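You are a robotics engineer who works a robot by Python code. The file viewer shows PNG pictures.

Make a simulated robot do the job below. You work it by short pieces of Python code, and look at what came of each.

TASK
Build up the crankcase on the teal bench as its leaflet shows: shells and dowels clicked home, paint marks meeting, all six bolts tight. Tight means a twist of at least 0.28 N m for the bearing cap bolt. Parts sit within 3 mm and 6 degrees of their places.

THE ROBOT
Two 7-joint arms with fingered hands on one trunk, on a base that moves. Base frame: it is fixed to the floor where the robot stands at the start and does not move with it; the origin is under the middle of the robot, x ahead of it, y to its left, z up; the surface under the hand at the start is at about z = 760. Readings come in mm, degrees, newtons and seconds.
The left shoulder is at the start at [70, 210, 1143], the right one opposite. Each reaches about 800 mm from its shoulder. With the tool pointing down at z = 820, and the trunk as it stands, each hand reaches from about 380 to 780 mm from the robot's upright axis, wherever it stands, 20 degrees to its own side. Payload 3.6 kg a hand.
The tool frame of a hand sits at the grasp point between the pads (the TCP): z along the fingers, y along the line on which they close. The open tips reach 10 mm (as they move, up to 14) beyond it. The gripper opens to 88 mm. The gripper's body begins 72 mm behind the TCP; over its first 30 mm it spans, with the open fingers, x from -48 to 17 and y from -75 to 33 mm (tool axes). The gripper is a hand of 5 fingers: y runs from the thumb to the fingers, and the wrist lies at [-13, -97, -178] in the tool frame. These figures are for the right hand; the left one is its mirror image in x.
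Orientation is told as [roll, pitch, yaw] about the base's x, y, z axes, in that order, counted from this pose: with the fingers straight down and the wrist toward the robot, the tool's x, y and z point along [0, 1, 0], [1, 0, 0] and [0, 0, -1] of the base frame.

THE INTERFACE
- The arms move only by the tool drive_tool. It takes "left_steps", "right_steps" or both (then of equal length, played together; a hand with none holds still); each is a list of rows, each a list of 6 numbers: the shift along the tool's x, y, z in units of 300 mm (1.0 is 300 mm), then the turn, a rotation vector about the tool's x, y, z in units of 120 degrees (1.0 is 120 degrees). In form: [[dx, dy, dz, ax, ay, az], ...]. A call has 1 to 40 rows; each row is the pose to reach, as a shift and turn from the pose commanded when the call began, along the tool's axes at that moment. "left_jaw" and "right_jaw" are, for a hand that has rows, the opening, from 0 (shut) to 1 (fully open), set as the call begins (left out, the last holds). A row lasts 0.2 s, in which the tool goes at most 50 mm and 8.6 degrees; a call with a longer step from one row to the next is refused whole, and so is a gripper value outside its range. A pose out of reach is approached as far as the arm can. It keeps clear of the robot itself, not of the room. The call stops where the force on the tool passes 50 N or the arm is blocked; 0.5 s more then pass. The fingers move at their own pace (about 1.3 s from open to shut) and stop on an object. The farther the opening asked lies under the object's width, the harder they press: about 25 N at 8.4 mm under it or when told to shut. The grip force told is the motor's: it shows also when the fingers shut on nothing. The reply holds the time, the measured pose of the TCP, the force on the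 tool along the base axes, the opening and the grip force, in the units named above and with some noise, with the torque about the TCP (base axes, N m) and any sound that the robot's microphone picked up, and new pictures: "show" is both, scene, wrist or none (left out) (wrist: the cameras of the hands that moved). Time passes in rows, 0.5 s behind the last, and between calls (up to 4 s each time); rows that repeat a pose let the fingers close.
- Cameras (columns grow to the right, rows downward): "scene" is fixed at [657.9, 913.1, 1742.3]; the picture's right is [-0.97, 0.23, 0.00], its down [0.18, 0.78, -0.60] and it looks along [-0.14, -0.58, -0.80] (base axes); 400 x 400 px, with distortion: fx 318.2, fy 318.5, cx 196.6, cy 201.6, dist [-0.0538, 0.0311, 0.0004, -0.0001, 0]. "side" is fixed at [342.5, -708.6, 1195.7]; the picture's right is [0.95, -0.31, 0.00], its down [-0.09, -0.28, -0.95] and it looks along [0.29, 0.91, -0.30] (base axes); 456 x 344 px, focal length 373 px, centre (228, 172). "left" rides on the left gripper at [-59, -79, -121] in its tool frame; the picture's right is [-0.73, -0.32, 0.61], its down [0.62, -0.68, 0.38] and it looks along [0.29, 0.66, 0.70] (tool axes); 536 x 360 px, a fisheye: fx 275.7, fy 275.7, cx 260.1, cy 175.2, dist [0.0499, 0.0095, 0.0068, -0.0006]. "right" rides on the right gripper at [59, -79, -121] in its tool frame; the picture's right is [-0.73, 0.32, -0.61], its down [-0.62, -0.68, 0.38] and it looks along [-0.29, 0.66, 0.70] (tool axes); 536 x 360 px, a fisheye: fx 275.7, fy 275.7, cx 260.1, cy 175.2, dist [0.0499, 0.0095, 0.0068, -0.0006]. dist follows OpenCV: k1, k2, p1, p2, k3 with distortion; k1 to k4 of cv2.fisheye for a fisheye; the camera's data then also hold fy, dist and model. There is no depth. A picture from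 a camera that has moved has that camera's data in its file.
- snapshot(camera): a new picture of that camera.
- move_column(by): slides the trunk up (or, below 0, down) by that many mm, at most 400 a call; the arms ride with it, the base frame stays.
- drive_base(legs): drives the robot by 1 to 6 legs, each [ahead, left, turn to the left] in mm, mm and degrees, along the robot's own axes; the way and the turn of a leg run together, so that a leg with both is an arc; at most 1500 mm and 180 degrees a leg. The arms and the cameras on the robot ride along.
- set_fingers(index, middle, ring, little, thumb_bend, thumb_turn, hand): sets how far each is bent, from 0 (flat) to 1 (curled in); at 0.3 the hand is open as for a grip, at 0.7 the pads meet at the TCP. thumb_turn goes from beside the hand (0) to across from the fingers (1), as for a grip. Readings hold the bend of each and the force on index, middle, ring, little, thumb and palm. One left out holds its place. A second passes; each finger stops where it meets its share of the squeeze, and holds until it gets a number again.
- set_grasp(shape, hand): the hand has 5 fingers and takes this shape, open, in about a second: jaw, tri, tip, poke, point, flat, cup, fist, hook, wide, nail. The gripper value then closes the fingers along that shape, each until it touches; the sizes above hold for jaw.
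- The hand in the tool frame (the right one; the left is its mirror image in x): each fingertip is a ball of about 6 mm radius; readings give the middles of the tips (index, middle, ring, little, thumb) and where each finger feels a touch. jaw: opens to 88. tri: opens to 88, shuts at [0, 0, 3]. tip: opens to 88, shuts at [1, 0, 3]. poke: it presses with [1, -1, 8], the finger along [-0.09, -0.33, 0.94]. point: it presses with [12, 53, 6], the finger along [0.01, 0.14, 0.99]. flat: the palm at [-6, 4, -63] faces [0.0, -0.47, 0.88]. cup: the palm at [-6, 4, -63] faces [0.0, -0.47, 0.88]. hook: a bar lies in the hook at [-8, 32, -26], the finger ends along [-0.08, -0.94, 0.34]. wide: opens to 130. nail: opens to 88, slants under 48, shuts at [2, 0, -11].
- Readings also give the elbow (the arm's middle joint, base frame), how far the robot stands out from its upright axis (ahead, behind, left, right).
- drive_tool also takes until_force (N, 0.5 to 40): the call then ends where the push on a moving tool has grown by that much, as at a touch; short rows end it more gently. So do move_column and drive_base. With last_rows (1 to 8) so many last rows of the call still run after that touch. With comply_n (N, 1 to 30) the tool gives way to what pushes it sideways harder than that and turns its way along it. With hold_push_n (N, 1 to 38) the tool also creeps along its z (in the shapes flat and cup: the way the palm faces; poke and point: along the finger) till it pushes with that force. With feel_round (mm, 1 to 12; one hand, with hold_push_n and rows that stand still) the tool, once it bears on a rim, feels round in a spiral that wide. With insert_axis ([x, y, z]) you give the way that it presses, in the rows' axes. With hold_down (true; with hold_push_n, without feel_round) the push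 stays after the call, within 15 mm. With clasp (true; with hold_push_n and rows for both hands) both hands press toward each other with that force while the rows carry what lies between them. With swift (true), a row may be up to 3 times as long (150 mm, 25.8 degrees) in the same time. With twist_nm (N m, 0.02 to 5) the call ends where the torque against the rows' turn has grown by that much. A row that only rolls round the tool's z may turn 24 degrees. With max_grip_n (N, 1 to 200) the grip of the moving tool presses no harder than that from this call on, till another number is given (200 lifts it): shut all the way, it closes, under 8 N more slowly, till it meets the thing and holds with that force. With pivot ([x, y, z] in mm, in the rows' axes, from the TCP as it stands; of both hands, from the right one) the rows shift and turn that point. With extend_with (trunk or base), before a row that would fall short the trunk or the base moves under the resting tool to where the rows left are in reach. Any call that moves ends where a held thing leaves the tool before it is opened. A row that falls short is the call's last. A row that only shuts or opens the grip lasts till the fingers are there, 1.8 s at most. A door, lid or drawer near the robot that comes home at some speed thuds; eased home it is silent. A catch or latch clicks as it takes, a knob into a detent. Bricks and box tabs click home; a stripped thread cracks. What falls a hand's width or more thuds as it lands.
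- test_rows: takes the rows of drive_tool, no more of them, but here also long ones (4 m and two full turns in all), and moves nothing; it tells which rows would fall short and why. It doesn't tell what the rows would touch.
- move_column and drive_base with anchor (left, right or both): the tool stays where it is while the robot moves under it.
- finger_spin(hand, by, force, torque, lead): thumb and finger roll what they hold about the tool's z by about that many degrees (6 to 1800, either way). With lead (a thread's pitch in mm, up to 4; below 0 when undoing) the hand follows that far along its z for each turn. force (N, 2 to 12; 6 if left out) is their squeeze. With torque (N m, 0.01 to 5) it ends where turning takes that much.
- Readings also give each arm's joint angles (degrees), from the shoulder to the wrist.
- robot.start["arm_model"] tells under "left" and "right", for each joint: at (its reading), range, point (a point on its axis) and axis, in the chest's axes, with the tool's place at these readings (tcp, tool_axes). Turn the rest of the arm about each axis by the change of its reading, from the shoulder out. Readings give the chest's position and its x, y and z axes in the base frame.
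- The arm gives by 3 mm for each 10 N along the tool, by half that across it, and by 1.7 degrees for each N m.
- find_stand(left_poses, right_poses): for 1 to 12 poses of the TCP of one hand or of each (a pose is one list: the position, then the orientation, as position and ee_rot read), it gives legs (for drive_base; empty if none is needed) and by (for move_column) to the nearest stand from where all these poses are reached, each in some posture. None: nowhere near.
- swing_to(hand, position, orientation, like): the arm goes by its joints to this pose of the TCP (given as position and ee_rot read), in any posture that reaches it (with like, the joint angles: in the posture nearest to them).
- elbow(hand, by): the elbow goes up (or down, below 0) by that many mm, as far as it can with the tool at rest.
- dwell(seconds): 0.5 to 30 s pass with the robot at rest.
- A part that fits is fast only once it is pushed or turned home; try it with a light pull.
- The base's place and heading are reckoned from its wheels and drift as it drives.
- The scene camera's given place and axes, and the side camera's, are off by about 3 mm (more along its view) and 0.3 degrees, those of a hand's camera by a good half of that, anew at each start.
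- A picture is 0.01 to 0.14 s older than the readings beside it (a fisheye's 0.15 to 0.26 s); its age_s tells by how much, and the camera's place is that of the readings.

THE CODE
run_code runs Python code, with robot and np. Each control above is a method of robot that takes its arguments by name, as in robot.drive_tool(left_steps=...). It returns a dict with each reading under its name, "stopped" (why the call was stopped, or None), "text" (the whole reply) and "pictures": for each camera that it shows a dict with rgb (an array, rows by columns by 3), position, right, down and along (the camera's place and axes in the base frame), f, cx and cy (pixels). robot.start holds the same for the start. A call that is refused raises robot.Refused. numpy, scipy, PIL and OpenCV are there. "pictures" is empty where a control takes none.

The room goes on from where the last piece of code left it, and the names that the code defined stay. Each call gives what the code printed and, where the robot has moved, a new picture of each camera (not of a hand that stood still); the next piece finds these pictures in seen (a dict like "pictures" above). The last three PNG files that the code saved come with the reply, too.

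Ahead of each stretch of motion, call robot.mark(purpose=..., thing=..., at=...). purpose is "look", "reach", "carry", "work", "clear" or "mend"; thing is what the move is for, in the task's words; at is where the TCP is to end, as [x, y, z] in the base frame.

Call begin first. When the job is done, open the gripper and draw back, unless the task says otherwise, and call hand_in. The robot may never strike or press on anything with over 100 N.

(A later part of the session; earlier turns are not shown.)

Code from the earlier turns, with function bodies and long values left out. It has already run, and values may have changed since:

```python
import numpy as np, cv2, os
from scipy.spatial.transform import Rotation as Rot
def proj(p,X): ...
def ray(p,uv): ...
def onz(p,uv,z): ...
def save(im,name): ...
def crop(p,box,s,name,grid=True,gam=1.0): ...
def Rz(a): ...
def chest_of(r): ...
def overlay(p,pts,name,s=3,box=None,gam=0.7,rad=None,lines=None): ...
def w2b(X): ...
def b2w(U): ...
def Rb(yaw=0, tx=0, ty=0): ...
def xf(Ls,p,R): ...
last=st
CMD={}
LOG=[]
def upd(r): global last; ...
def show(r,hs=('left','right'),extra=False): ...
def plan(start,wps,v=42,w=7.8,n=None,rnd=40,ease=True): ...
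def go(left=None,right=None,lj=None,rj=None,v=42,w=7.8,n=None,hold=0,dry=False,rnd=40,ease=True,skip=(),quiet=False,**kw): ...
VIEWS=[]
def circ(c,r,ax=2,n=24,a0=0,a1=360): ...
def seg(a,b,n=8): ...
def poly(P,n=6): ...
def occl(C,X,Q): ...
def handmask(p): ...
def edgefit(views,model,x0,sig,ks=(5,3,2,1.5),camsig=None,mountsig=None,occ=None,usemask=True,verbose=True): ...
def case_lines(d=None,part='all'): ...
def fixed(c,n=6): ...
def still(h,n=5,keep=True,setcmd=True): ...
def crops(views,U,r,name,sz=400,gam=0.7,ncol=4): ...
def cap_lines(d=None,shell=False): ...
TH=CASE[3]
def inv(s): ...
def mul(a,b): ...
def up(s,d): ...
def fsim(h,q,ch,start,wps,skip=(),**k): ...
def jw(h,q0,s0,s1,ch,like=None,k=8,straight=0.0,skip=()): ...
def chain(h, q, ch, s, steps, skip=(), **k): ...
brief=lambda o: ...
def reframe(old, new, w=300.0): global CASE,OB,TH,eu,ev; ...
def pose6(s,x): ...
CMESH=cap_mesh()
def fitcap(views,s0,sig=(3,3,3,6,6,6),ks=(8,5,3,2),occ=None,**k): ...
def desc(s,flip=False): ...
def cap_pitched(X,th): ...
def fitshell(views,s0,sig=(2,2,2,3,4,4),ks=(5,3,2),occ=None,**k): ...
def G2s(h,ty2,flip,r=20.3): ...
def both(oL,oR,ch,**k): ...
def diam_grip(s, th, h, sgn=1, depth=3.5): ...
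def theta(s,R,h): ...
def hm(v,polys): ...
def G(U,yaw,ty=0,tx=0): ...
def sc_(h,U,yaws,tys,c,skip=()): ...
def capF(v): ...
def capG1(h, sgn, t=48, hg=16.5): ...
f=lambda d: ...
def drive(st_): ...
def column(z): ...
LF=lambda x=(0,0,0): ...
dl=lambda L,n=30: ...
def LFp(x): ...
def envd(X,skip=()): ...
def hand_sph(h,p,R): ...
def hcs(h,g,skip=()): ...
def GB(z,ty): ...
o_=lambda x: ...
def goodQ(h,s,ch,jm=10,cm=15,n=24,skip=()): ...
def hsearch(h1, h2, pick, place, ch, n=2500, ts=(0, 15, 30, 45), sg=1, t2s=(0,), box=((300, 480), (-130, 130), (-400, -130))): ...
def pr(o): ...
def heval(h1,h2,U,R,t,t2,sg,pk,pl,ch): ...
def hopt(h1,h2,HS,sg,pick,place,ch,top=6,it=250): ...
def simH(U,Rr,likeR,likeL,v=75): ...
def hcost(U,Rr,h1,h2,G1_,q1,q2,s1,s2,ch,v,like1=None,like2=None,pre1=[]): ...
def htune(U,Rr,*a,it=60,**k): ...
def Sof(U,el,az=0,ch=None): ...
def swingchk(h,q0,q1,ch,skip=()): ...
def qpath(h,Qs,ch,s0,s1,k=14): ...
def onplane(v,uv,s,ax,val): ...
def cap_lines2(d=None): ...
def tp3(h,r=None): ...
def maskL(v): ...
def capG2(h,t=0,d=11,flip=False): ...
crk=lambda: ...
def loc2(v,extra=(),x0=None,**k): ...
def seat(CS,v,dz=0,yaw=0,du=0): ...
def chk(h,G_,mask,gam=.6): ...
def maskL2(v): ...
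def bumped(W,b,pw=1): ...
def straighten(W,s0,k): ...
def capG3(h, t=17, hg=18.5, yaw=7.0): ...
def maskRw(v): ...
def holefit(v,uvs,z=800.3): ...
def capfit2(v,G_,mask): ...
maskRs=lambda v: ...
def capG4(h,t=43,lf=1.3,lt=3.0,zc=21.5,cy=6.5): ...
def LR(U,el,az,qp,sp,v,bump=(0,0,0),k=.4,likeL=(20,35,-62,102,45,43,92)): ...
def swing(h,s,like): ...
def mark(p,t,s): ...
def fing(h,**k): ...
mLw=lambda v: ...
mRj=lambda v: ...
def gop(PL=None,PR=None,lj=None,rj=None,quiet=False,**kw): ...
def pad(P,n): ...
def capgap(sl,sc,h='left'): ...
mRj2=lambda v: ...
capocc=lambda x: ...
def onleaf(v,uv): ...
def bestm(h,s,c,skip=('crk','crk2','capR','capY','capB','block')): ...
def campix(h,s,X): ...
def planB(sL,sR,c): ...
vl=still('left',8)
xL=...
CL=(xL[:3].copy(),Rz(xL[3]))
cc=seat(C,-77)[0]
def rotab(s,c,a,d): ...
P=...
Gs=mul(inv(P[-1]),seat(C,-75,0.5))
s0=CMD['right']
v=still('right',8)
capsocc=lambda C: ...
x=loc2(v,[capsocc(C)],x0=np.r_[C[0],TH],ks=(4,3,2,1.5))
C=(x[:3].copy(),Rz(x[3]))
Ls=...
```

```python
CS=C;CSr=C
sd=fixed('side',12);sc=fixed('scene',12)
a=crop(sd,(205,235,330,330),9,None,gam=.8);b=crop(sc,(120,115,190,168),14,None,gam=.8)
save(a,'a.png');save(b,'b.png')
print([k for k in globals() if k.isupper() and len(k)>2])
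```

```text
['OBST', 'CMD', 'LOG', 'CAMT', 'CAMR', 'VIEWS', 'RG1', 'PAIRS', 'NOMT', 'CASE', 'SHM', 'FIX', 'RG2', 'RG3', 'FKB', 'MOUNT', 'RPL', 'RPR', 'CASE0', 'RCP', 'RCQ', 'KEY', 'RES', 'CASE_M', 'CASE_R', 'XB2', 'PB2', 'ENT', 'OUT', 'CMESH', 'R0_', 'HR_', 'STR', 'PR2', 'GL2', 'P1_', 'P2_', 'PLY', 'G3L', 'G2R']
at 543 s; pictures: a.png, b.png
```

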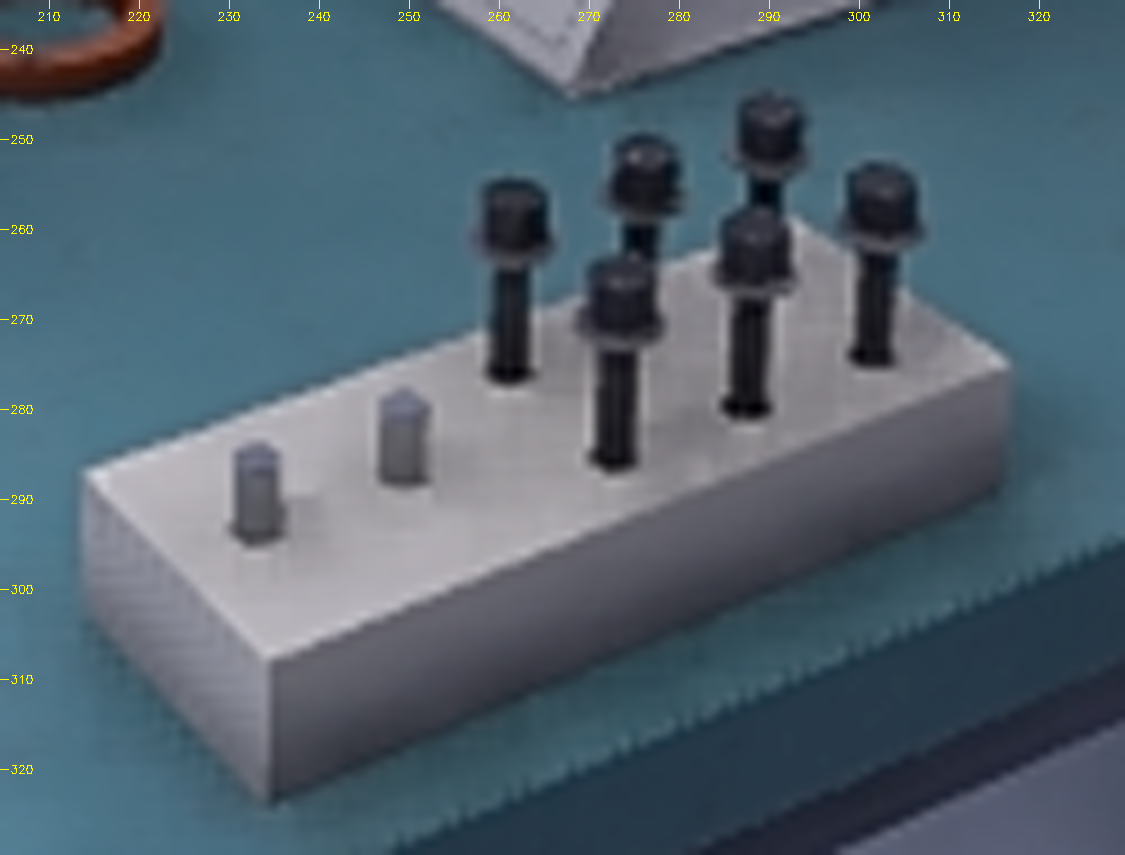

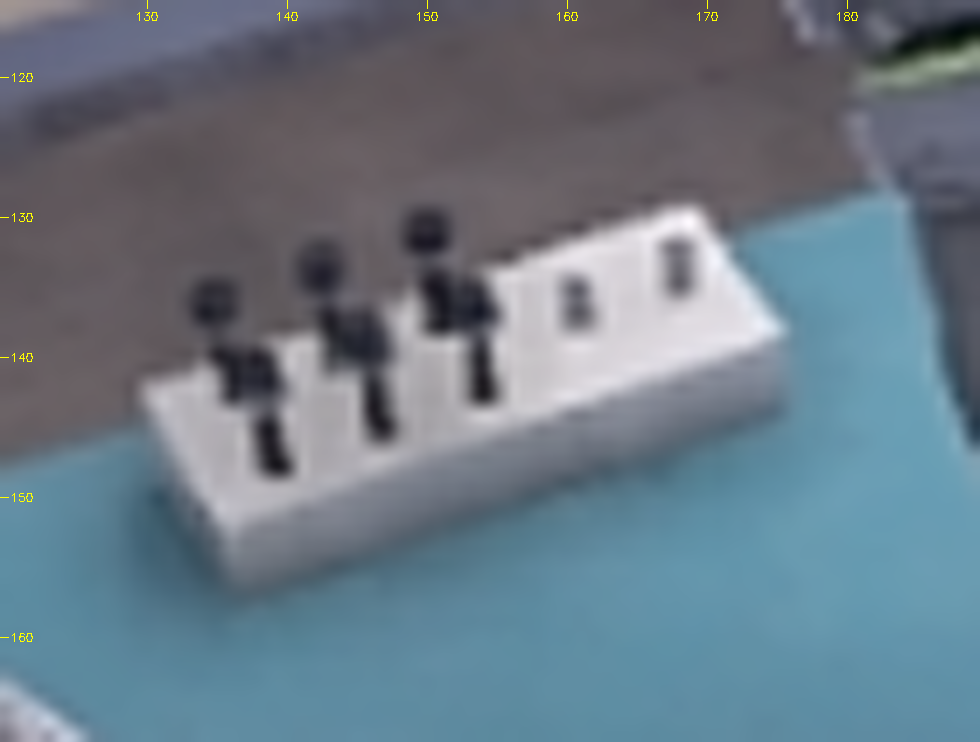

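```python
def vert(p,uv,XY):
    d=ray(p,np.array(uv,float));o=p['position'];t=((XY[:2]-o[:2])@d[:2])/(d[:2]@d[:2]);return o[2]+t*d[2]
c0=onz(sd,np.array((234.6,323.6)),760);zt=vert(sd,(234.6,307.8),c0);print(w2b(c0).round(1),zt)
for uv in ((213.6,287),(234.6,307.8),(316.6,274.8),(293,258.8)): print('corner',w2b(onz(sd,np.array(uv),zt)).round(1))
bs=[(261.2,276.0),(272.8,285.6),(287.4,279.6),(301.4,274.0)];hs=[(262,256),(273.6,264.5),(288.5,259.3),(302.6,254.3),(276.4,251.2),(290.2,246.3)]
Z=[]
for b_,h_ in zip(bs,hs):
    X=onz(sd,np.array(b_),zt);Z.append(vert(sd,h_,X));print(w2b(X).round(1),round(Z[-1],1))
for h_ in hs: print('head',w2b(onz(sd,np.array(h_,float),np.mean(Z))).round(1))
for b_,h_ in (((233.2,293.5),(233.2,285.2)),((249.4,287.4),(249.4,279.3))):
    X=onz(sd,np.array(b_),zt);print('dowel',w2b(X).round(1),round(vert(sd,h_,X),1))
Xb=b2w([60,-460,820]);cand=[]
for i,p in enumerate(VIEWS):
    if p.get('cam') not in ('left','right'): continue
    d=Xb-p['position']
    if d@p['along']<50: continue
    uv=proj(p,Xb[None])[0]
    if 15<uv[0]<520 and 10<uv[1]<350 and not handmask(p)[int(uv[1]),int(uv[0])]: cand.append((round(np.linalg.norm(d)),i))
print(sorted(cand)[:12])
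crops([VIEWS[i] for _,i in sorted(cand)[:8]],[60,-460,820],75,'a.png',sz=460)
```

```text
[ -54.7 -501.8  760. ] 791.7721815389409
corner [ -57.6 -431.8  791.8]
corner [ -54.9 -501.6  791.8]
corner [ 133.7 -496.1  791.8]
corner [ 132.7 -426.7  791.8]
[  38.5 -445.9  791.8] 835.1
[  38.9 -482.5  791.8] 835.8
[  74.4 -480.7  791.8] 835.1
[ 110.1 -479.3  791.8] 834.7
head [  38.6 -446.3  835.2]
head [  39.4 -481.5  835.2]
head [  74.3 -480.7  835.2]
head [ 109.3 -479.7  835.2]
head [  73.2 -445.3  835.2]
head [ 108.9 -443.3  835.2]
dowel [ -36.6 -466.5  791.8] 808.8
dowel [  -1.5 -465.6  791.8] 808.8
[(271, 141), (272, 142), (276, 137), (278, 138), (278, 139), (279, 140), (343, 149), (346, 148), (346, 150), (346, 151), (441, 1), (466, 3)]
at 543 s; pictures: a.png
```

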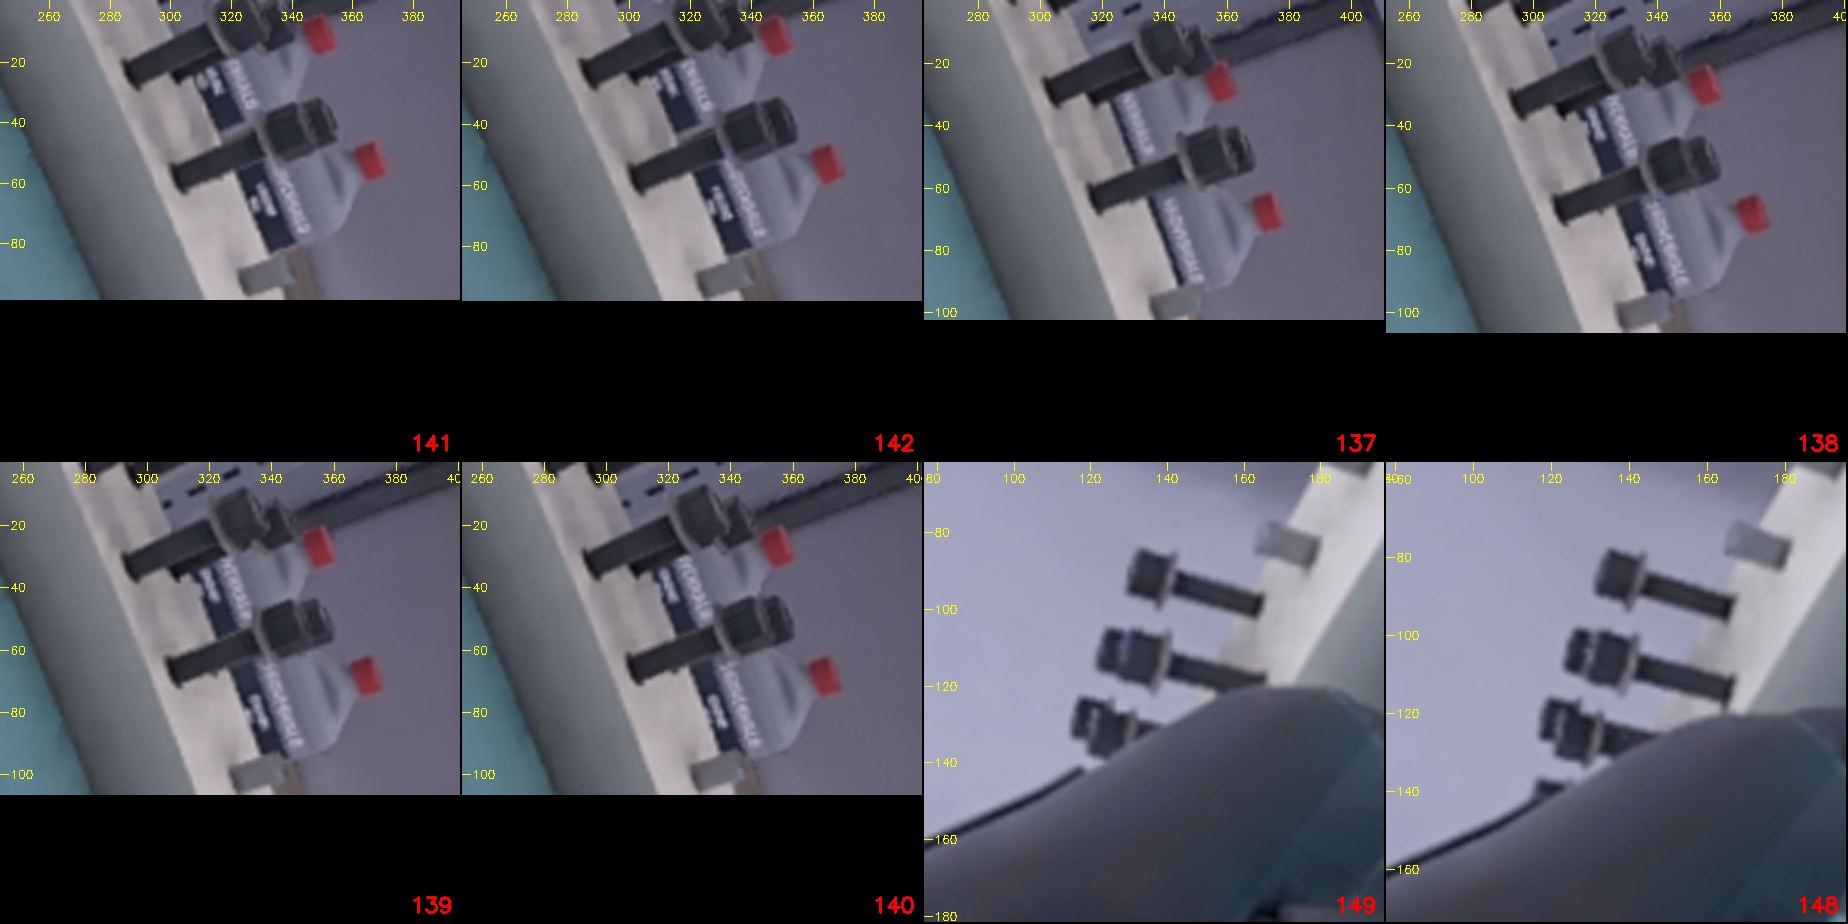

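```python
seenw={}
for r in LOG:
    for h in ('left','right'):
        if r.get(h+'_shape') in ('tip','nail','tri'):
            k=(r[h+'_shape'],round(r[h+'_gripper_width']/6))
            if k not in seenw: seenw[k]=(h,r[h+'_gripper_width'],r[h+'_fingertips'],r[h+'_finger forces'])
for k in sorted(seenw): print(k[0],seenw[k])
print(robot.start.get('text','')[:1500])
```

```text
tip ('left', 0.0, [[-2.2, 1.4, 3.1], [8.1, -2.7, -41.2], [20.7, -6.2, -50.1], [30.5, -7.2, -54.1], [0.0, -6.5, 1.8]], [0.1, 0.1, 0.1, 0.0, 0.1, 0.0])
tip ('left', 25.5, [[0.5, 20.1, 3.4], [7.5, -2.5, -40.5], [21.5, -5.6, -47.5], [31.0, -6.9, -52.2], [0.0, -20.9, 2.4]], [0.0, 0.0, 0.1, 0.1, 0.0, 0.0])
tip ('left', 28.0, [[-0.3, 19.3, 3.1], [7.5, -2.5, -40.5], [21.5, -5.6, -47.5], [31.0, -6.9, -52.2], [-0.8, -21.0, 2.6]], [4.1, 0.0, 0.0, 0.0, 0.0, 0.1])
tip ('left', 37.4, [[-0.4, 24.3, 3.8], [7.8, -3.1, -46.0], [20.4, -7.1, -51.9], [29.6, -7.2, -57.1], [1.2, -25.8, 1.9]], [7.1, 0.0, 0.1, 0.1, 7.0, 0.0])
tip ('left', 46.5, [[-0.7, 29.5, 3.7], [8.0, -3.0, -41.8], [21.1, -5.1, -49.4], [30.7, -6.8, -53.6], [-1.2, -30.5, 2.3]], [0.1, 0.1, 0.1, 0.1, 0.1, 0.1])
tip ('right', 55.7, [[0.4, 34.0, 3.6], [-7.6, -3.0, -38.7], [-21.6, -6.1, -46.7], [-30.5, -6.5, -51.7], [0.3, -34.0, 1.9]], [0.0, 0.0, 0.0, 0.0, 0.1, 0.0])
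tip ('left', 62.2, [[0.4, 38.3, 2.2], [8.3, -2.9, -39.8], [21.0, -7.0, -46.1], [30.1, -6.4, -52.0], [-0.3, -37.6, 1.4]], [0.1, 0.1, 0.0, 0.1, 0.0, 0.0])
tip ('right', 63.2, [[0.0, 36.1, 3.7], [-7.4, -3.0, -40.2], [-21.4, -6.3, -46.0], [-31.0, -6.5, -52.3], [0.1, -37.2, 3.7]], [0.1, 0.0, 0.1, 0.0, 0.0, 0.1])
tip ('left', 78.1, [[-1.1, 45.4, 3.2], [7.1, -3.2, -35.6], [21.3, -6.1, -47.8], [30.0, -7.3, -52.1], [-0.2, -49.4, 1.0]], [0.1, 0.0, 0.0, 0.0, 0.1, 0.0])
tip ('left', 85.7, [[0.2, 47.5, 1.6], [8.3, -3.2, -35.5], [21.0, -5.4, -42.0], [30.5, -7.6, -47.8], [-0.2, -49.9, 1.5]], [0.0, 0.0, 0.0, 0.0, 0.0, 0.1])
tri ('right', 0.0, [[7.7, 0.4, 3.0], [-7.6, 3.8, 3.0], [-21.1, -3.2, -54.4], [-31.4, -4.9, -59.6], [0.6, -1.1, -0.5]], [14.8, 13.2, 4.4, 0.0, 21.1, 0.0])
tri ('right', 8.3, [[10.0, 6.5, 3.2], [-12.3, 5.9, 2.0], [-21.1, -3.2, -54.4], [-31.4, -4.9, -59.6], [-1.9, -7.8, 0.2]], [11.7, 11.0, 9.4, 0.0, 20.0, 0.1])
tri ('right', 9.2, [[8.6, 8.3, 2.4], [-5.2, 8.2, 3.4], [-20.9, -4.5, -50.9], [-30.7, -7.0, -56.6], [1.1, -9.9, 1.4]], [12.6, 10.4, 8.4, 0.0, 19.5, 0.1])
tri ('right', 17.5, [[7.1, 11.4, 3.2], [-7.8, 13.2, 3.1], [-20.8, -6.1, -51.0], [-29.9, -6.2, -55.4], [-0.8, -16.4, 2.1]], [3.9, 3.6, 0.1, 0.1, 6.6, 0.0])
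tri ('left', 24.0, [[-6.3, 19.0, 4.7], [7.4, 19.2, 2.8], [21.3, -6.1, -47.8], [30.0, -7.3, -52.1], [0.3, -19.2, 1.6]], [0.0, 0.1, 0.0, 0.0, 0.0, 0.0])
tri ('left', 37.8, [[-6.5, 25.8, 3.4], [7.4, 26.1, 2.9], [20.5, -5.7, -52.6], [31.0, -5.8, -57.4], [0.5, -31.4, 2.4]], [11.7, 12.0, 0.1, 0.0, 25.6, 0.1])
tri ('right', 43.6, [[7.1, 28.4, 2.6], [-7.6, 28.2, 2.9], [-21.3, -7.5, -46.5], [-30.8, -6.8, -52.9], [0.5, -29.2, 2.6]], [0.1, 0.0, 12.7, 0.0, 0.1, 0.0])
tri ('right', 48.7, [[6.2, 29.5, 3.8], [-7.7, 29.2, 2.8], [-21.0, -5.9, -45.5], [-30.4, -7.2, -51.8], [0.3, -30.7, 3.0]], [0.0, 0.0, 0.1, 0.0, 0.0, 0.0])
tri ('left', 60.2, [[-7.3, 37.8, 2.9], [6.8, 36.0, 3.6], [21.2, -5.9, -46.8], [31.1, -8.0, -52.7], [-0.1, -36.9, 2.9]], [0.0, 11.3, 0.0, 0.0, 0.0, 0.0])
tri ('left', 70.3, [[-6.6, 40.9, 3.4], [7.1, 40.7, 3.1], [21.6, -5.5, -45.6], [29.9, -6.4, -52.3], [-0.5, -41.9, 3.0]], [0.0, 0.0, 0.1, 0.0, 0.0, 0.0])
tri ('left', 77.5, [[-6.0, 43.7, 3.3], [8.4, 42.0, 2.8], [21.6, -6.1, -47.6], [31.1, -6.4, -53.7], [-0.1, -48.1, 2.7]], [0.1, 0.0, 0.1, 0.1, 0.0, 0.0])
tri ('left', 81.0, [[-7.7, 47.2, 2.9], [6.8, 50.3, 2.3], [21.2, -5.9, -46.8], [31.1, -8.0, -52.7], [1.4, -49.4, 0.6]], [0.1, 0.1, 0.1, 0.0, 0.1, 0.1])
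clock: 0.0
left_position: [428.2, 375.6, 1083.6]
left_ee_rot: [-0.1, 0.2, 0.0]
left_force: [0.3, 0.2, -0.1]
left_torque: [0.0, -0.02, -0.01]
left_gripper_width: 87.9
left_finger_force: 0.1
left_shape: jaw
left_bend: [0.3, 0.3, 0.3, 0.3, 0.3, 0.97]
left_finger forces: [0.1, 0.0, 0.0, 0.0, 0.0, 0.0]
left_fingertips: [[-4.2, 48.7, 0.5], [8.8, 49.6, 3.8], [22.2, 49.8, -0.1], [35.5, 47.9, -16.4], [-0.2, -49.9, 1.5]]
left_joint angles: [-13.9, 88.1, 39.6, 123.5, 82.6, -81.2, 32.7]
left_elbow: [95.5, 515.4, 1144.7]
right_position: [554.9, -78.2, 1097.7]
right_ee_rot: [0.1, 0.1, 0.0]
right_force: [0.1, 0.0, 0.0]
right_torque: [0.0, -0.01, -0.01]
right_gripper_width: 87.7
right_finger_force: 0.2
right_shape: jaw
right_bend: [0.3, 0.3, 0.3, 0.3, 0.3, 0.97]
right_finger forces: [0.0, 0.0, 0.1, 0.0, 0.0, 0.1]
right_fingertips: [[5.0, 49.6, 1.6], [-9.0, 50.4, 2.8], [-22.9, 50.4, -0.1], [-35.4, 47.7, -15.4], [-0.3, -49.7, 0.5]]
right_joint angles: [112.2, 32.7, -93.9, 101.3, 75.2, -80.9, 70.2]
right_elbow: [327.0, -353.3, 1244.7]
trunk travel left (down, up): [-679.0, 261.0]
robot x, y, heading: [2.2, 0.5, -0.0]
stands out: [619.0, 267.0, 584.0, 413.0]
chest position: [2.8, 0.4, 1142.0]
chest axes: [[1.0, 0.0, -0.0024], [0.0, 1.0, -0.001], [0.0024, 0.001, 1.0]]
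at 543 s; pictures: none, as the robot has not moved
```

```python
BP=[np.array(a) for a in ((38.6,-446.2),(39.2,-481.8),(73.6,-445.0),(74.3,-480.7),(109,-443.5),(109.6,-479.5))]
ch=chest_of(last);qR=np.array(last['right_joint angles'])
g0=G([*BP[0],830],80);W=[(b2w([20,-330,985]),Rb(85)),up(g0,75),up(g0,38)]
o=fsim('right',qR,ch,CMD['right'],W,skip=('block',));print(brief(o))
mark('reach','bearing cap bolt',g0)
upd(robot.set_grasp(shape='tip',hand='right'))
r=go(right=W,rj=.30,rnd=60)
v=still('right',8);print(last['right_fingertips'])
overlay(v,b2w([[*b,835.2] for b in BP]),'a.png',5,(120,130,340,320),gam=.6)
```

```text
{'q': [27, 75, -87, 88, 161, -17, -118], 'jm': 3.0, 'c': 177.0, 'hc': 67.0, 'err': 0.8, 'n': 12.0}
t 548.6 stopped: None
right pos [ 594.4 -132.   868.4] bench [  38.3 -445.3  868.4] rot [0.0, -0.2, 92.4] F [-0.9, 0.0, 0.2] T [0.0, -0.02, -0.01] w 25.0 gf 0.2 ff [0.0, 0.1, 0.0, 0.0, 0.1, 0.0] 
   q [21.0, 74.0, -80.3, 87.3, 156.4, -18.0, -115.1] clear 43.0 block
   right joints allow a turn about the tool's z of : [70.0, -190.0]
[[0.0, 18.6, 3.1], [-7.9, -3.3, -40.4], [-21.0, -6.4, -45.9], [-30.6, -6.9, -50.9], [-0.1, -20.7, 3.4]]
at 549 s; pictures: scene, right, side, a.png
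```

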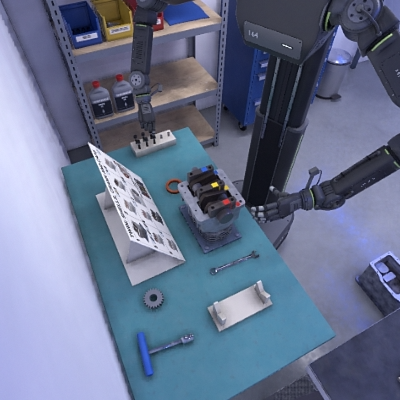

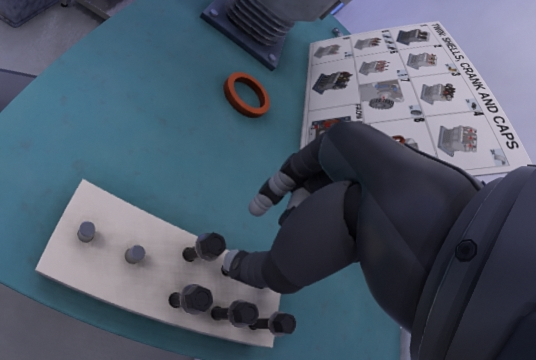

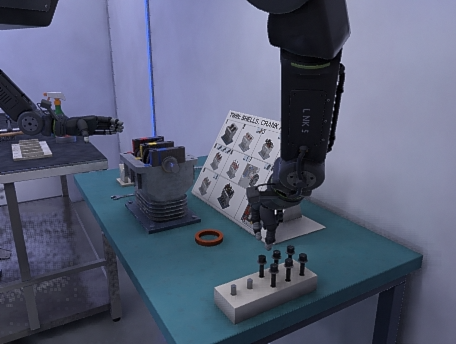

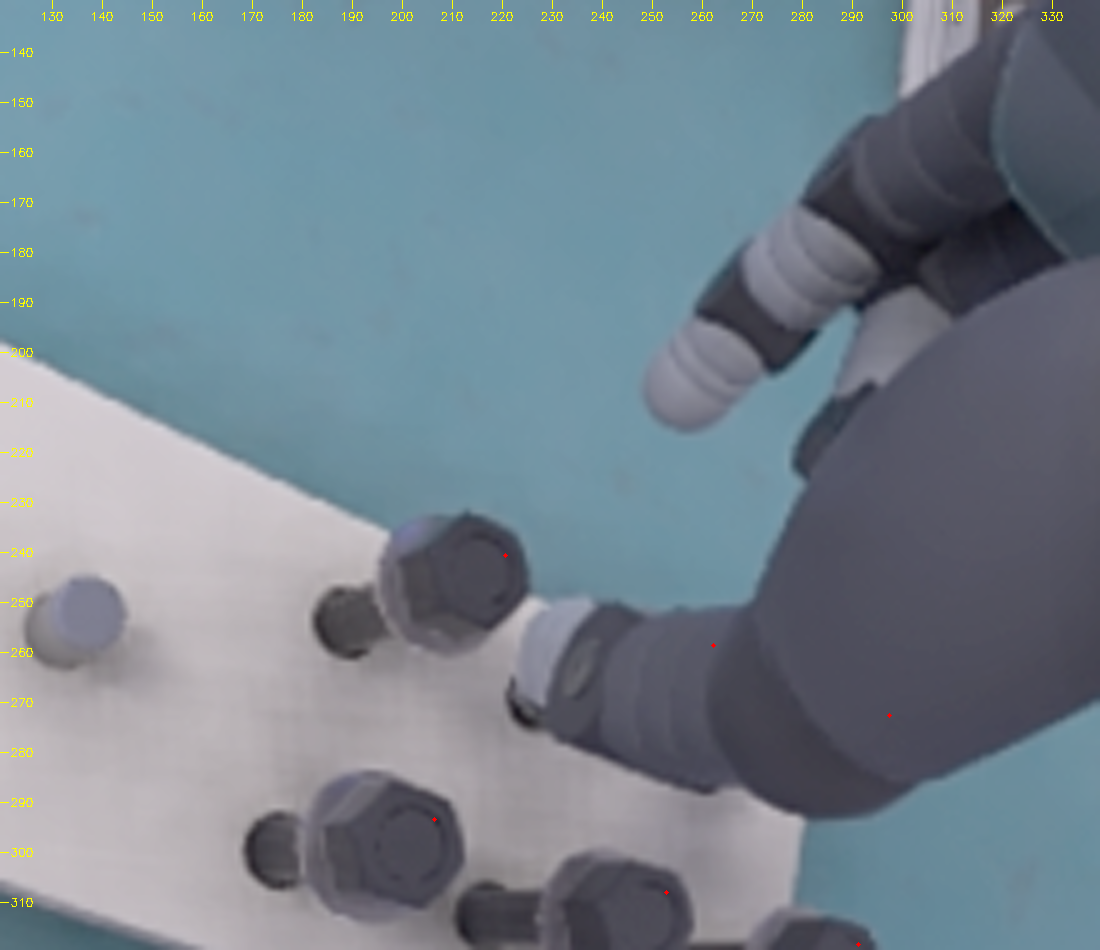

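```python
v2=still('right',16);vB=v2
crop(v2,(160,222,310,345),11,'a.png',gam=.5)
for uv in ((189.5,254),(175.5,299.7),(217.5,312.5)): print('hole',w2b(onz(v2,np.array(uv,float),793)).round(1))
for uv in ((214.8,243),(202,298),(246.5,313.5)): print('head',[w2b(onz(v2,np.array(uv,float),z)).round(1).tolist() for z in (833,836)])
```

```text
hole [  36.3 -449.5  793. ]
hole [  36.9 -486.   793. ]
hole [  72.6 -484.5  793. ]
head [[36.2, -448.6, 833.0], [34.9, -449.8, 836.0]]
head [[38.3, -485.0, 833.0], [36.9, -485.6, 836.0]]
head [[71.9, -485.1, 833.0], [69.9, -485.7, 836.0]]
at 549 s; pictures: a.png
```

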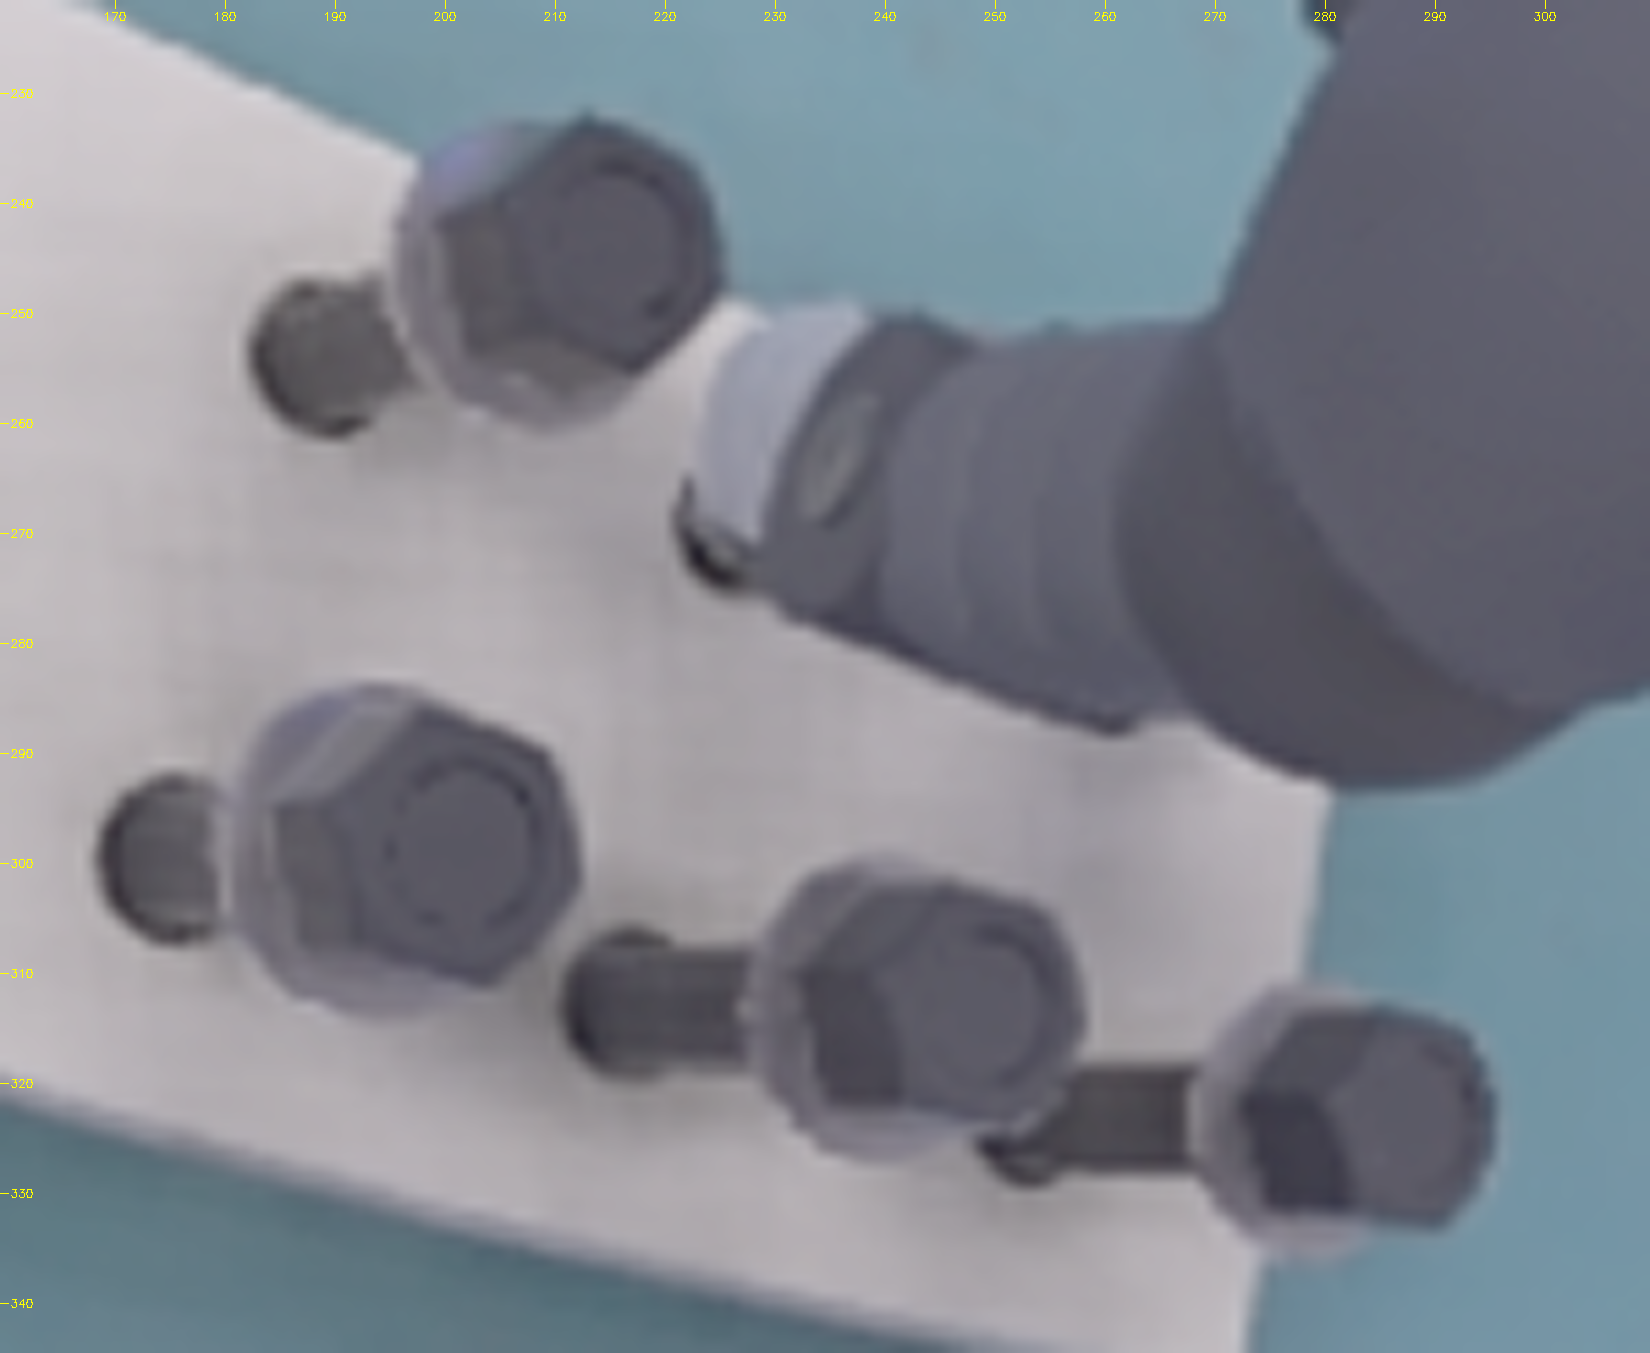

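```python
HX={0:[(212.9,232),(222.6,237.5),(225.3,248.5),(217.5,255.5),(207,251.5),(204.5,239.5)],1:[(198,285.5),(209.3,289.8),(212.6,301.5),(204.5,311.3),(193,307.5),(189.3,294.5)],3:[(245,301.3),(255,304),(258.3,314),(252,323.5),(241.5,321),(238.5,310)],5:[(285,313),(292.5,315.5),(295.5,324),(291,333),(282.5,331),(279.5,321.5)]}
ang={}
for k,H in HX.items():
    P=np.array([w2b(onz(v2,np.array(u,float),835))[:2] for u in H]);c=P.mean(0);d=P-c;a=np.degrees(np.angle(np.exp(6j*np.arctan2(d[:,1],d[:,0])).sum()))/6;ang[k]=a
    print(k,c.round(1),np.linalg.norm(d,axis=1).round(1),round(a,1))
def hexa(c,r,a): return poly([[c[0]+r*np.cos(np.radians(a+60*i)),c[1]+r*np.sin(np.radians(a+60*i)),c[2]] for i in range(6)],4)
ks_=[0,1,3,5]
def blk(x,i): return np.r_[x[:2]+Rz(x[2])[:2,:2]@[(i//2)*x[3],-(i%2)*x[3]]]
def bm(x):
    Ls=[]
    for j,i in enumerate(ks_):
        c=blk(x,i);h=c+x[14+2*j:16+2*j]
        Ls+=[circ([*c,x[4]],x[9],n=16)]+hexa([*h,x[5]],x[6],x[10+j])+[circ([*h,x[5]-x[7]],x[8],n=20)]
    return [b2w(L) for L in Ls]
import inspect;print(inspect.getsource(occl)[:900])
x0=np.r_[36.3,-449.5,1.5,36,793,835,7.6,12,9,5.1,[ang[k] for k in ks_],np.zeros(8)]
overlay(v2,None,'a.png',9,(160,222,310,345),gam=.5,lines=bm(x0))
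```

```text
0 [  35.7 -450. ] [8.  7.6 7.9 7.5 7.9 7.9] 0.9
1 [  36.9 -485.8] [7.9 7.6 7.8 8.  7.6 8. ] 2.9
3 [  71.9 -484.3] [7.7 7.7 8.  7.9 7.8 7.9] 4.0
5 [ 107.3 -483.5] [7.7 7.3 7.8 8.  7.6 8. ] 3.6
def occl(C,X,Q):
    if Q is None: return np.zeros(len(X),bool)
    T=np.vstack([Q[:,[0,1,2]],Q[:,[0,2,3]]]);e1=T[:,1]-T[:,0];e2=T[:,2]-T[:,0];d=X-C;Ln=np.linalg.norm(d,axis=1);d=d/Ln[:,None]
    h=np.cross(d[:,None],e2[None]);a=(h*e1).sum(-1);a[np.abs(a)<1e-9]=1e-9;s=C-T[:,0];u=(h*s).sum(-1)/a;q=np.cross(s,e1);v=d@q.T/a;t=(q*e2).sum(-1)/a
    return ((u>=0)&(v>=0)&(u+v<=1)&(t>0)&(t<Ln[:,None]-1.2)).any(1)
at 549 s; pictures: a.png
```

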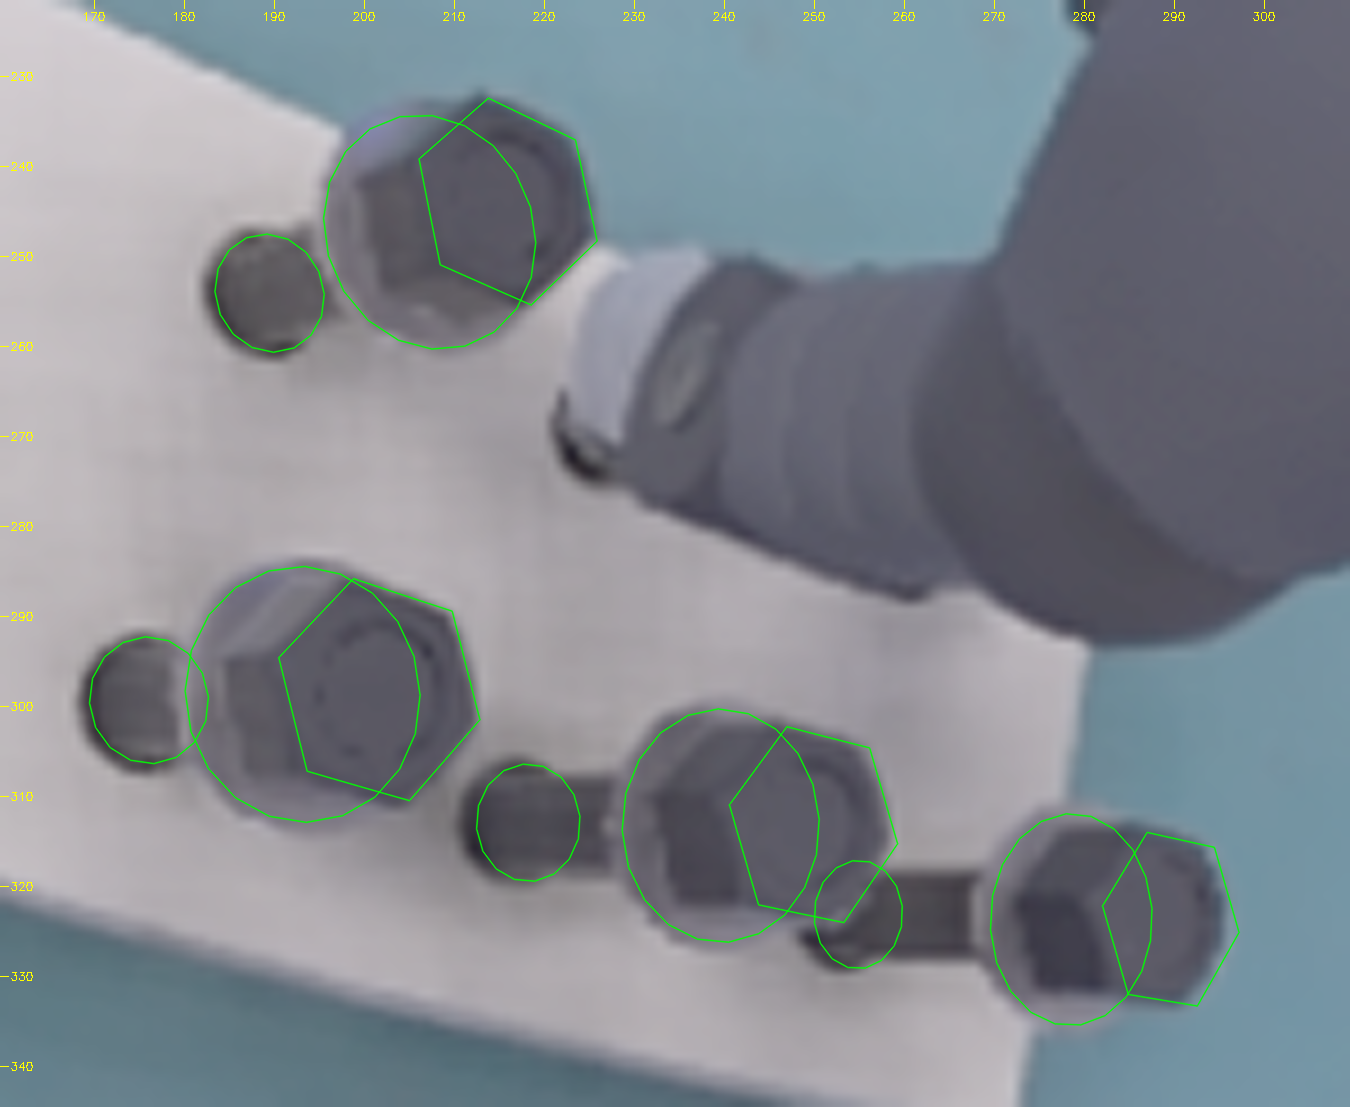

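```python
def prism(r,z0,z1,n,a=0):
    t=np.radians(a)+np.linspace(0,2*np.pi,n+1);P=np.c_[r*np.cos(t),r*np.sin(t)];Q=[]
    for i in range(n):
        Q.append([[*P[i],z0],[*P[i+1],z0],[*P[i+1],z1],[*P[i],z1]]);Q.append([[0,0,z1],[*P[i],z1],[*P[i+1],z1],[1e-3,0,z1]])
    return np.array(Q,float)
BD=np.array([7.7,10.5,12.3,9.5,4.0,55.])   # corner radius, hex height, head height with flange, flange radius, shank radius, shank length
def bolt_lines(s,cam,d=None,L=None,tip=False):
    # s: pose of the head's top centre, z up the axis, x toward a corner
    rc,hh,hf,rf,rs,Ln=BD if d is None else d;L=Ln if L is None else L
    Ls=hexa([0,0,0],rc-.15,0)+hexa([0,0,-hh],rc,0)+[circ([0,0,-hf+.6],rf,n=20)]+[seg([rc*np.cos(a),rc*np.sin(a),-1.5],[rc*np.cos(a),rc*np.sin(a),-hh+.5],4) for a in np.radians(np.arange(0,360,60))]
    c=(cam-s[0])@s[1];b=np.arctan2(c[1],c[0]);k=np.arccos(min(1,rs/np.hypot(*c[:2])))
    if L>2: Ls+=[seg([rs*np.cos(a),rs*np.sin(a),-hf-1],[rs*np.cos(a),rs*np.sin(a),-hf-L+1],max(3,int(L/3))) for a in (b+k,b-k)]
    if tip: Ls+=[circ([0,0,-hf-L+.3],rs-.3,2,8,np.degrees(b-k),np.degrees(b+k))]
    return xf(Ls,*s)
def bolt_mesh(s,d=None,L=None):
    rc,hh,hf,rf,rs,Ln=BD if d is None else d;L=Ln if L is None else L
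    return np.concatenate([prism(rc-.35,-hh,-.25,6),prism(rf-.5,-hf,-hf+.5,10),prism(rs-.4,-hf-L,-hf,8)])@s[1].T+s[0]
def bs_(x,j): return (b2w([*(blk(x,ks_[j])+x[12+2*j:14+2*j]),x[5]]),Rz(TH+x[2]))
def bm(x):
    d=np.r_[x[6:11],55];Ls=[]
    for j,i in enumerate(ks_): Ls+=[b2w(circ([*blk(x,i),x[4]],x[11],n=16))]+bolt_lines(bs_(x,j),v2['position'],d,L=24)
    return Ls
bo=lambda x:np.concatenate([bolt_mesh(bs_(x,j),np.r_[x[6:11],55],L=29) for j in range(4)])
mRt=lambda v:hm(v,[[(246,205),(262,178),(290,148),(330,115),(536,110),(536,360),(330,290),(270,294),(228,278),(221,268),(222,254),(230,247),(268,248),(278,226),(270,214),(258,219),(248,215)]])
mRt(v2);x0=np.r_[36.1,-449.8,1.5,35.6,793,835,BD[:5],5.4,np.zeros(8)]
xk,_,_=edgefit([v2],bm,x0,[2,2,1,1,2,2,.5,1,1,.5,.3,.5]+[.4]*8,ks=(3,2,1.5),occ=bo)
overlay(v2,None,'a.png',9,(160,222,310,345),gam=.5,lines=bm(xk))
```

```text
fit [ 3.5820e+01 -4.5007e+02  1.4400e+00  3.5610e+01  7.9298e+02  8.3546e+02
  8.1700e+00  8.8500e+00  1.2060e+01  9.7400e+00  4.2400e+00  5.7000e+00
 -6.0000e-02  2.8000e-01  1.5000e-01 -7.0000e-02  1.2000e-01 -8.0000e-02
 -2.5000e-01  9.0000e-02] sd [0.52 0.48 0.23 0.29 1.41 1.12 0.09 0.35 0.39 0.14 0.14 0.14 0.24 0.24
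 0.23 0.2  0.24 0.17 0.31 0.24] [(331, 0.27)]
at 549 s; pictures: a.png
```

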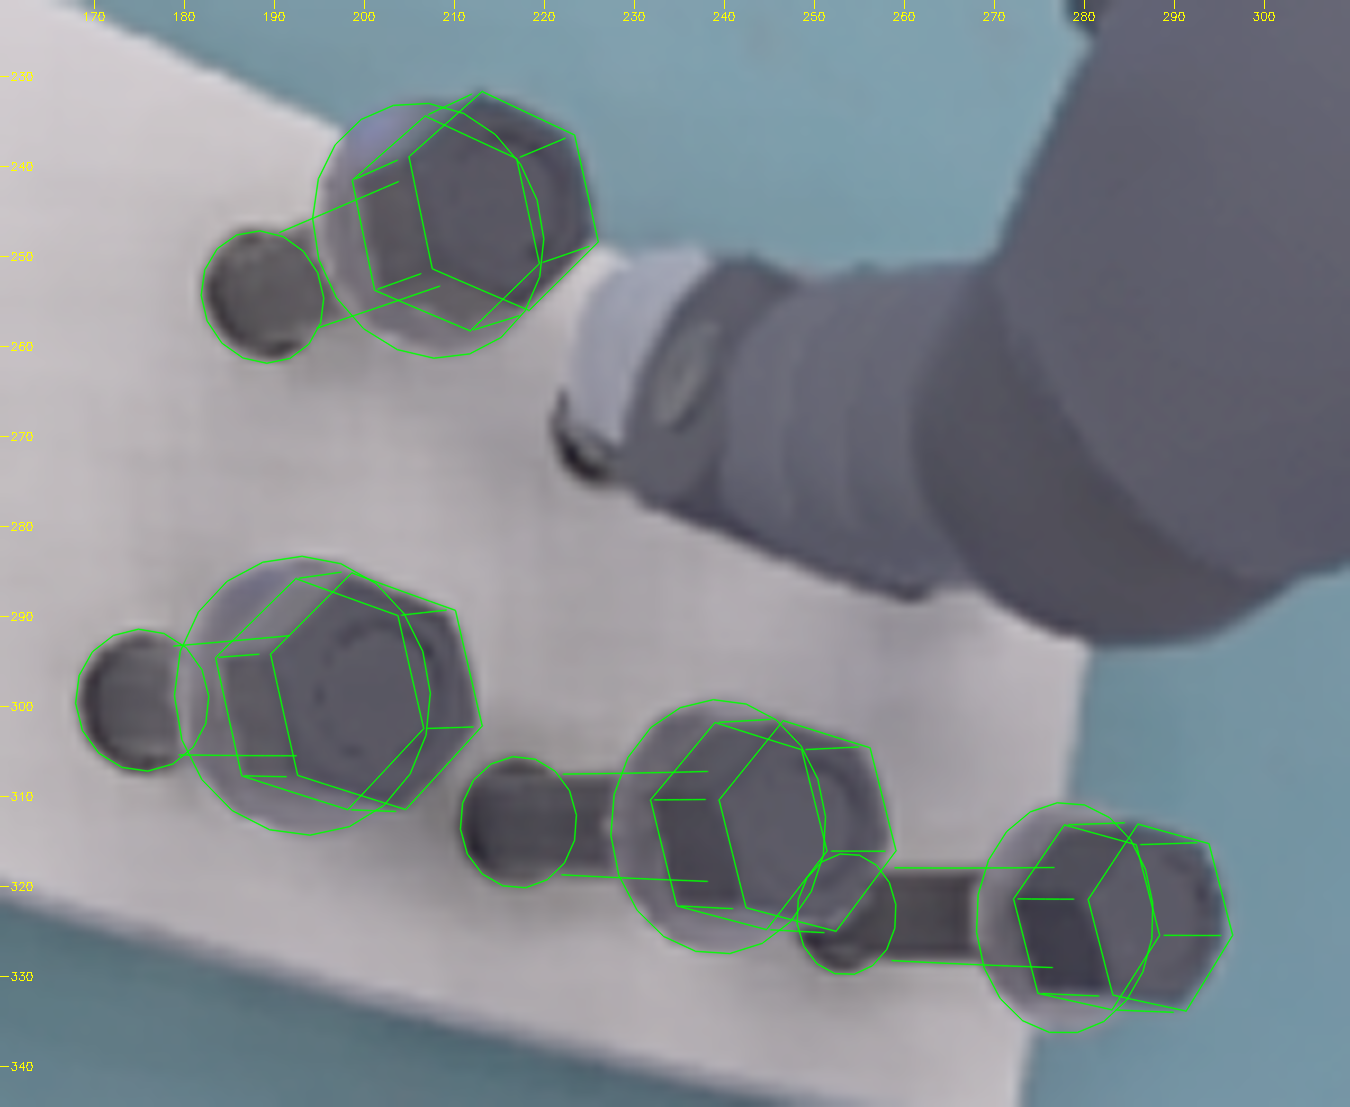

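```python
BD=np.array([8.1,8.9,12.0,9.6,4.15,55.]);BZ=xk[5]
BQ=[blk(xk,i) for i in range(6)];print(np.round(BQ,1))
Tt=np.array(last['right_fingertips'])[[0,4]];print(proj(v2,Tt@v2['tool'][1].T+v2['tool'][0]).round(1))
def gbolt(c,z,yaw=91.5,dy=.7,dx=0): 
    R=Rb(yaw);return (b2w([*c,z])-R@[dx,-dy,2.8],R)
g0=gbolt(BQ[0]+xk[12:14],BZ-3.8)
ch=chest_of(last);print(brief(fsim('right',np.array(last['right_joint angles']),ch,CMD['right'],[up(g0,16),g0],skip=('block',))))
r=go(right=[up(g0,16),g0],rj=.27,v=14,rnd=6,until_force=3)
v=still('right',8);show(last,['right'],True)
s=(b2w([*BQ[0],BZ]),Rz(TH+1.5));overlay(v,None,'a.png',8,(170,170,300,290),gam=.5,lines=bolt_lines(s,v['position'],L=29));print(mul(inv(v['tool']),s)[0])
```

```text
[[  35.8 -450.1]
 [  36.7 -485.7]
 [  71.4 -449.2]
 [  72.3 -484.8]
 [ 107.  -448.3]
 [ 107.9 -483.9]]
[[258.3 204.5]
 [233.7 259.7]]
{'q': [24, 67, -83, 75, 153, -28, -122], 'jm': 9.0, 'c': 205.0, 'hc': 99.0, 'err': 0.6, 'n': 4.0}
t 551.2 stopped: None
right pos [ 592.1 -136.9  833.8] bench [  35.  -449.6  833.8] rot [0.0, 0.1, 103.8] F [-0.3, 0.2, -0.1] T [-0.01, -0.03, 0.05] w 22.9 gf 0.0 ff [0.0, 0.0, 0.0, 0.0, 0.1, 0.0] 
   q [16.3, 67.2, -72.6, 76.6, 143.9, -29.4, -116.0] clear 9.0 block
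   right joints allow a turn about the tool's z of : [90.0, -190.0]
t 551.7 stopped: None
right pos [ 592.1 -136.9  833.6] bench [  35.  -449.6  833.6] rot [0.0, 0.1, 103.8] F [0.2, 0.0, -1.8] T [0.02, 0.02, 0.01] w 22.9 gf 0.1 ff [0.0, 0.0, 0.0, 0.0, 0.1, 0.0] 
   q [16.3, 67.2, -72.6, 76.6, 143.9, -29.3, -116.0] clear 9.0 block
   tips [[0.3, 17.9, 4.0], [-6.8, -3.0, -40.4], [-21.0, -6.4, -45.9], [-30.6, -6.9, -50.9], [-0.4, -18.7, 2.9]] bend [0.58, 0.93, 0.95, 0.96, 0.59, 1.0]
   left_mean force : [0.3, -0.3, 0.0]
   right_mean force : [-0.17, 0.19, 0.39]
   _dw : True
[ 0.05189548 -0.40219505 -1.42005523]
at 552 s; pictures: scene, right, side, a.png
```

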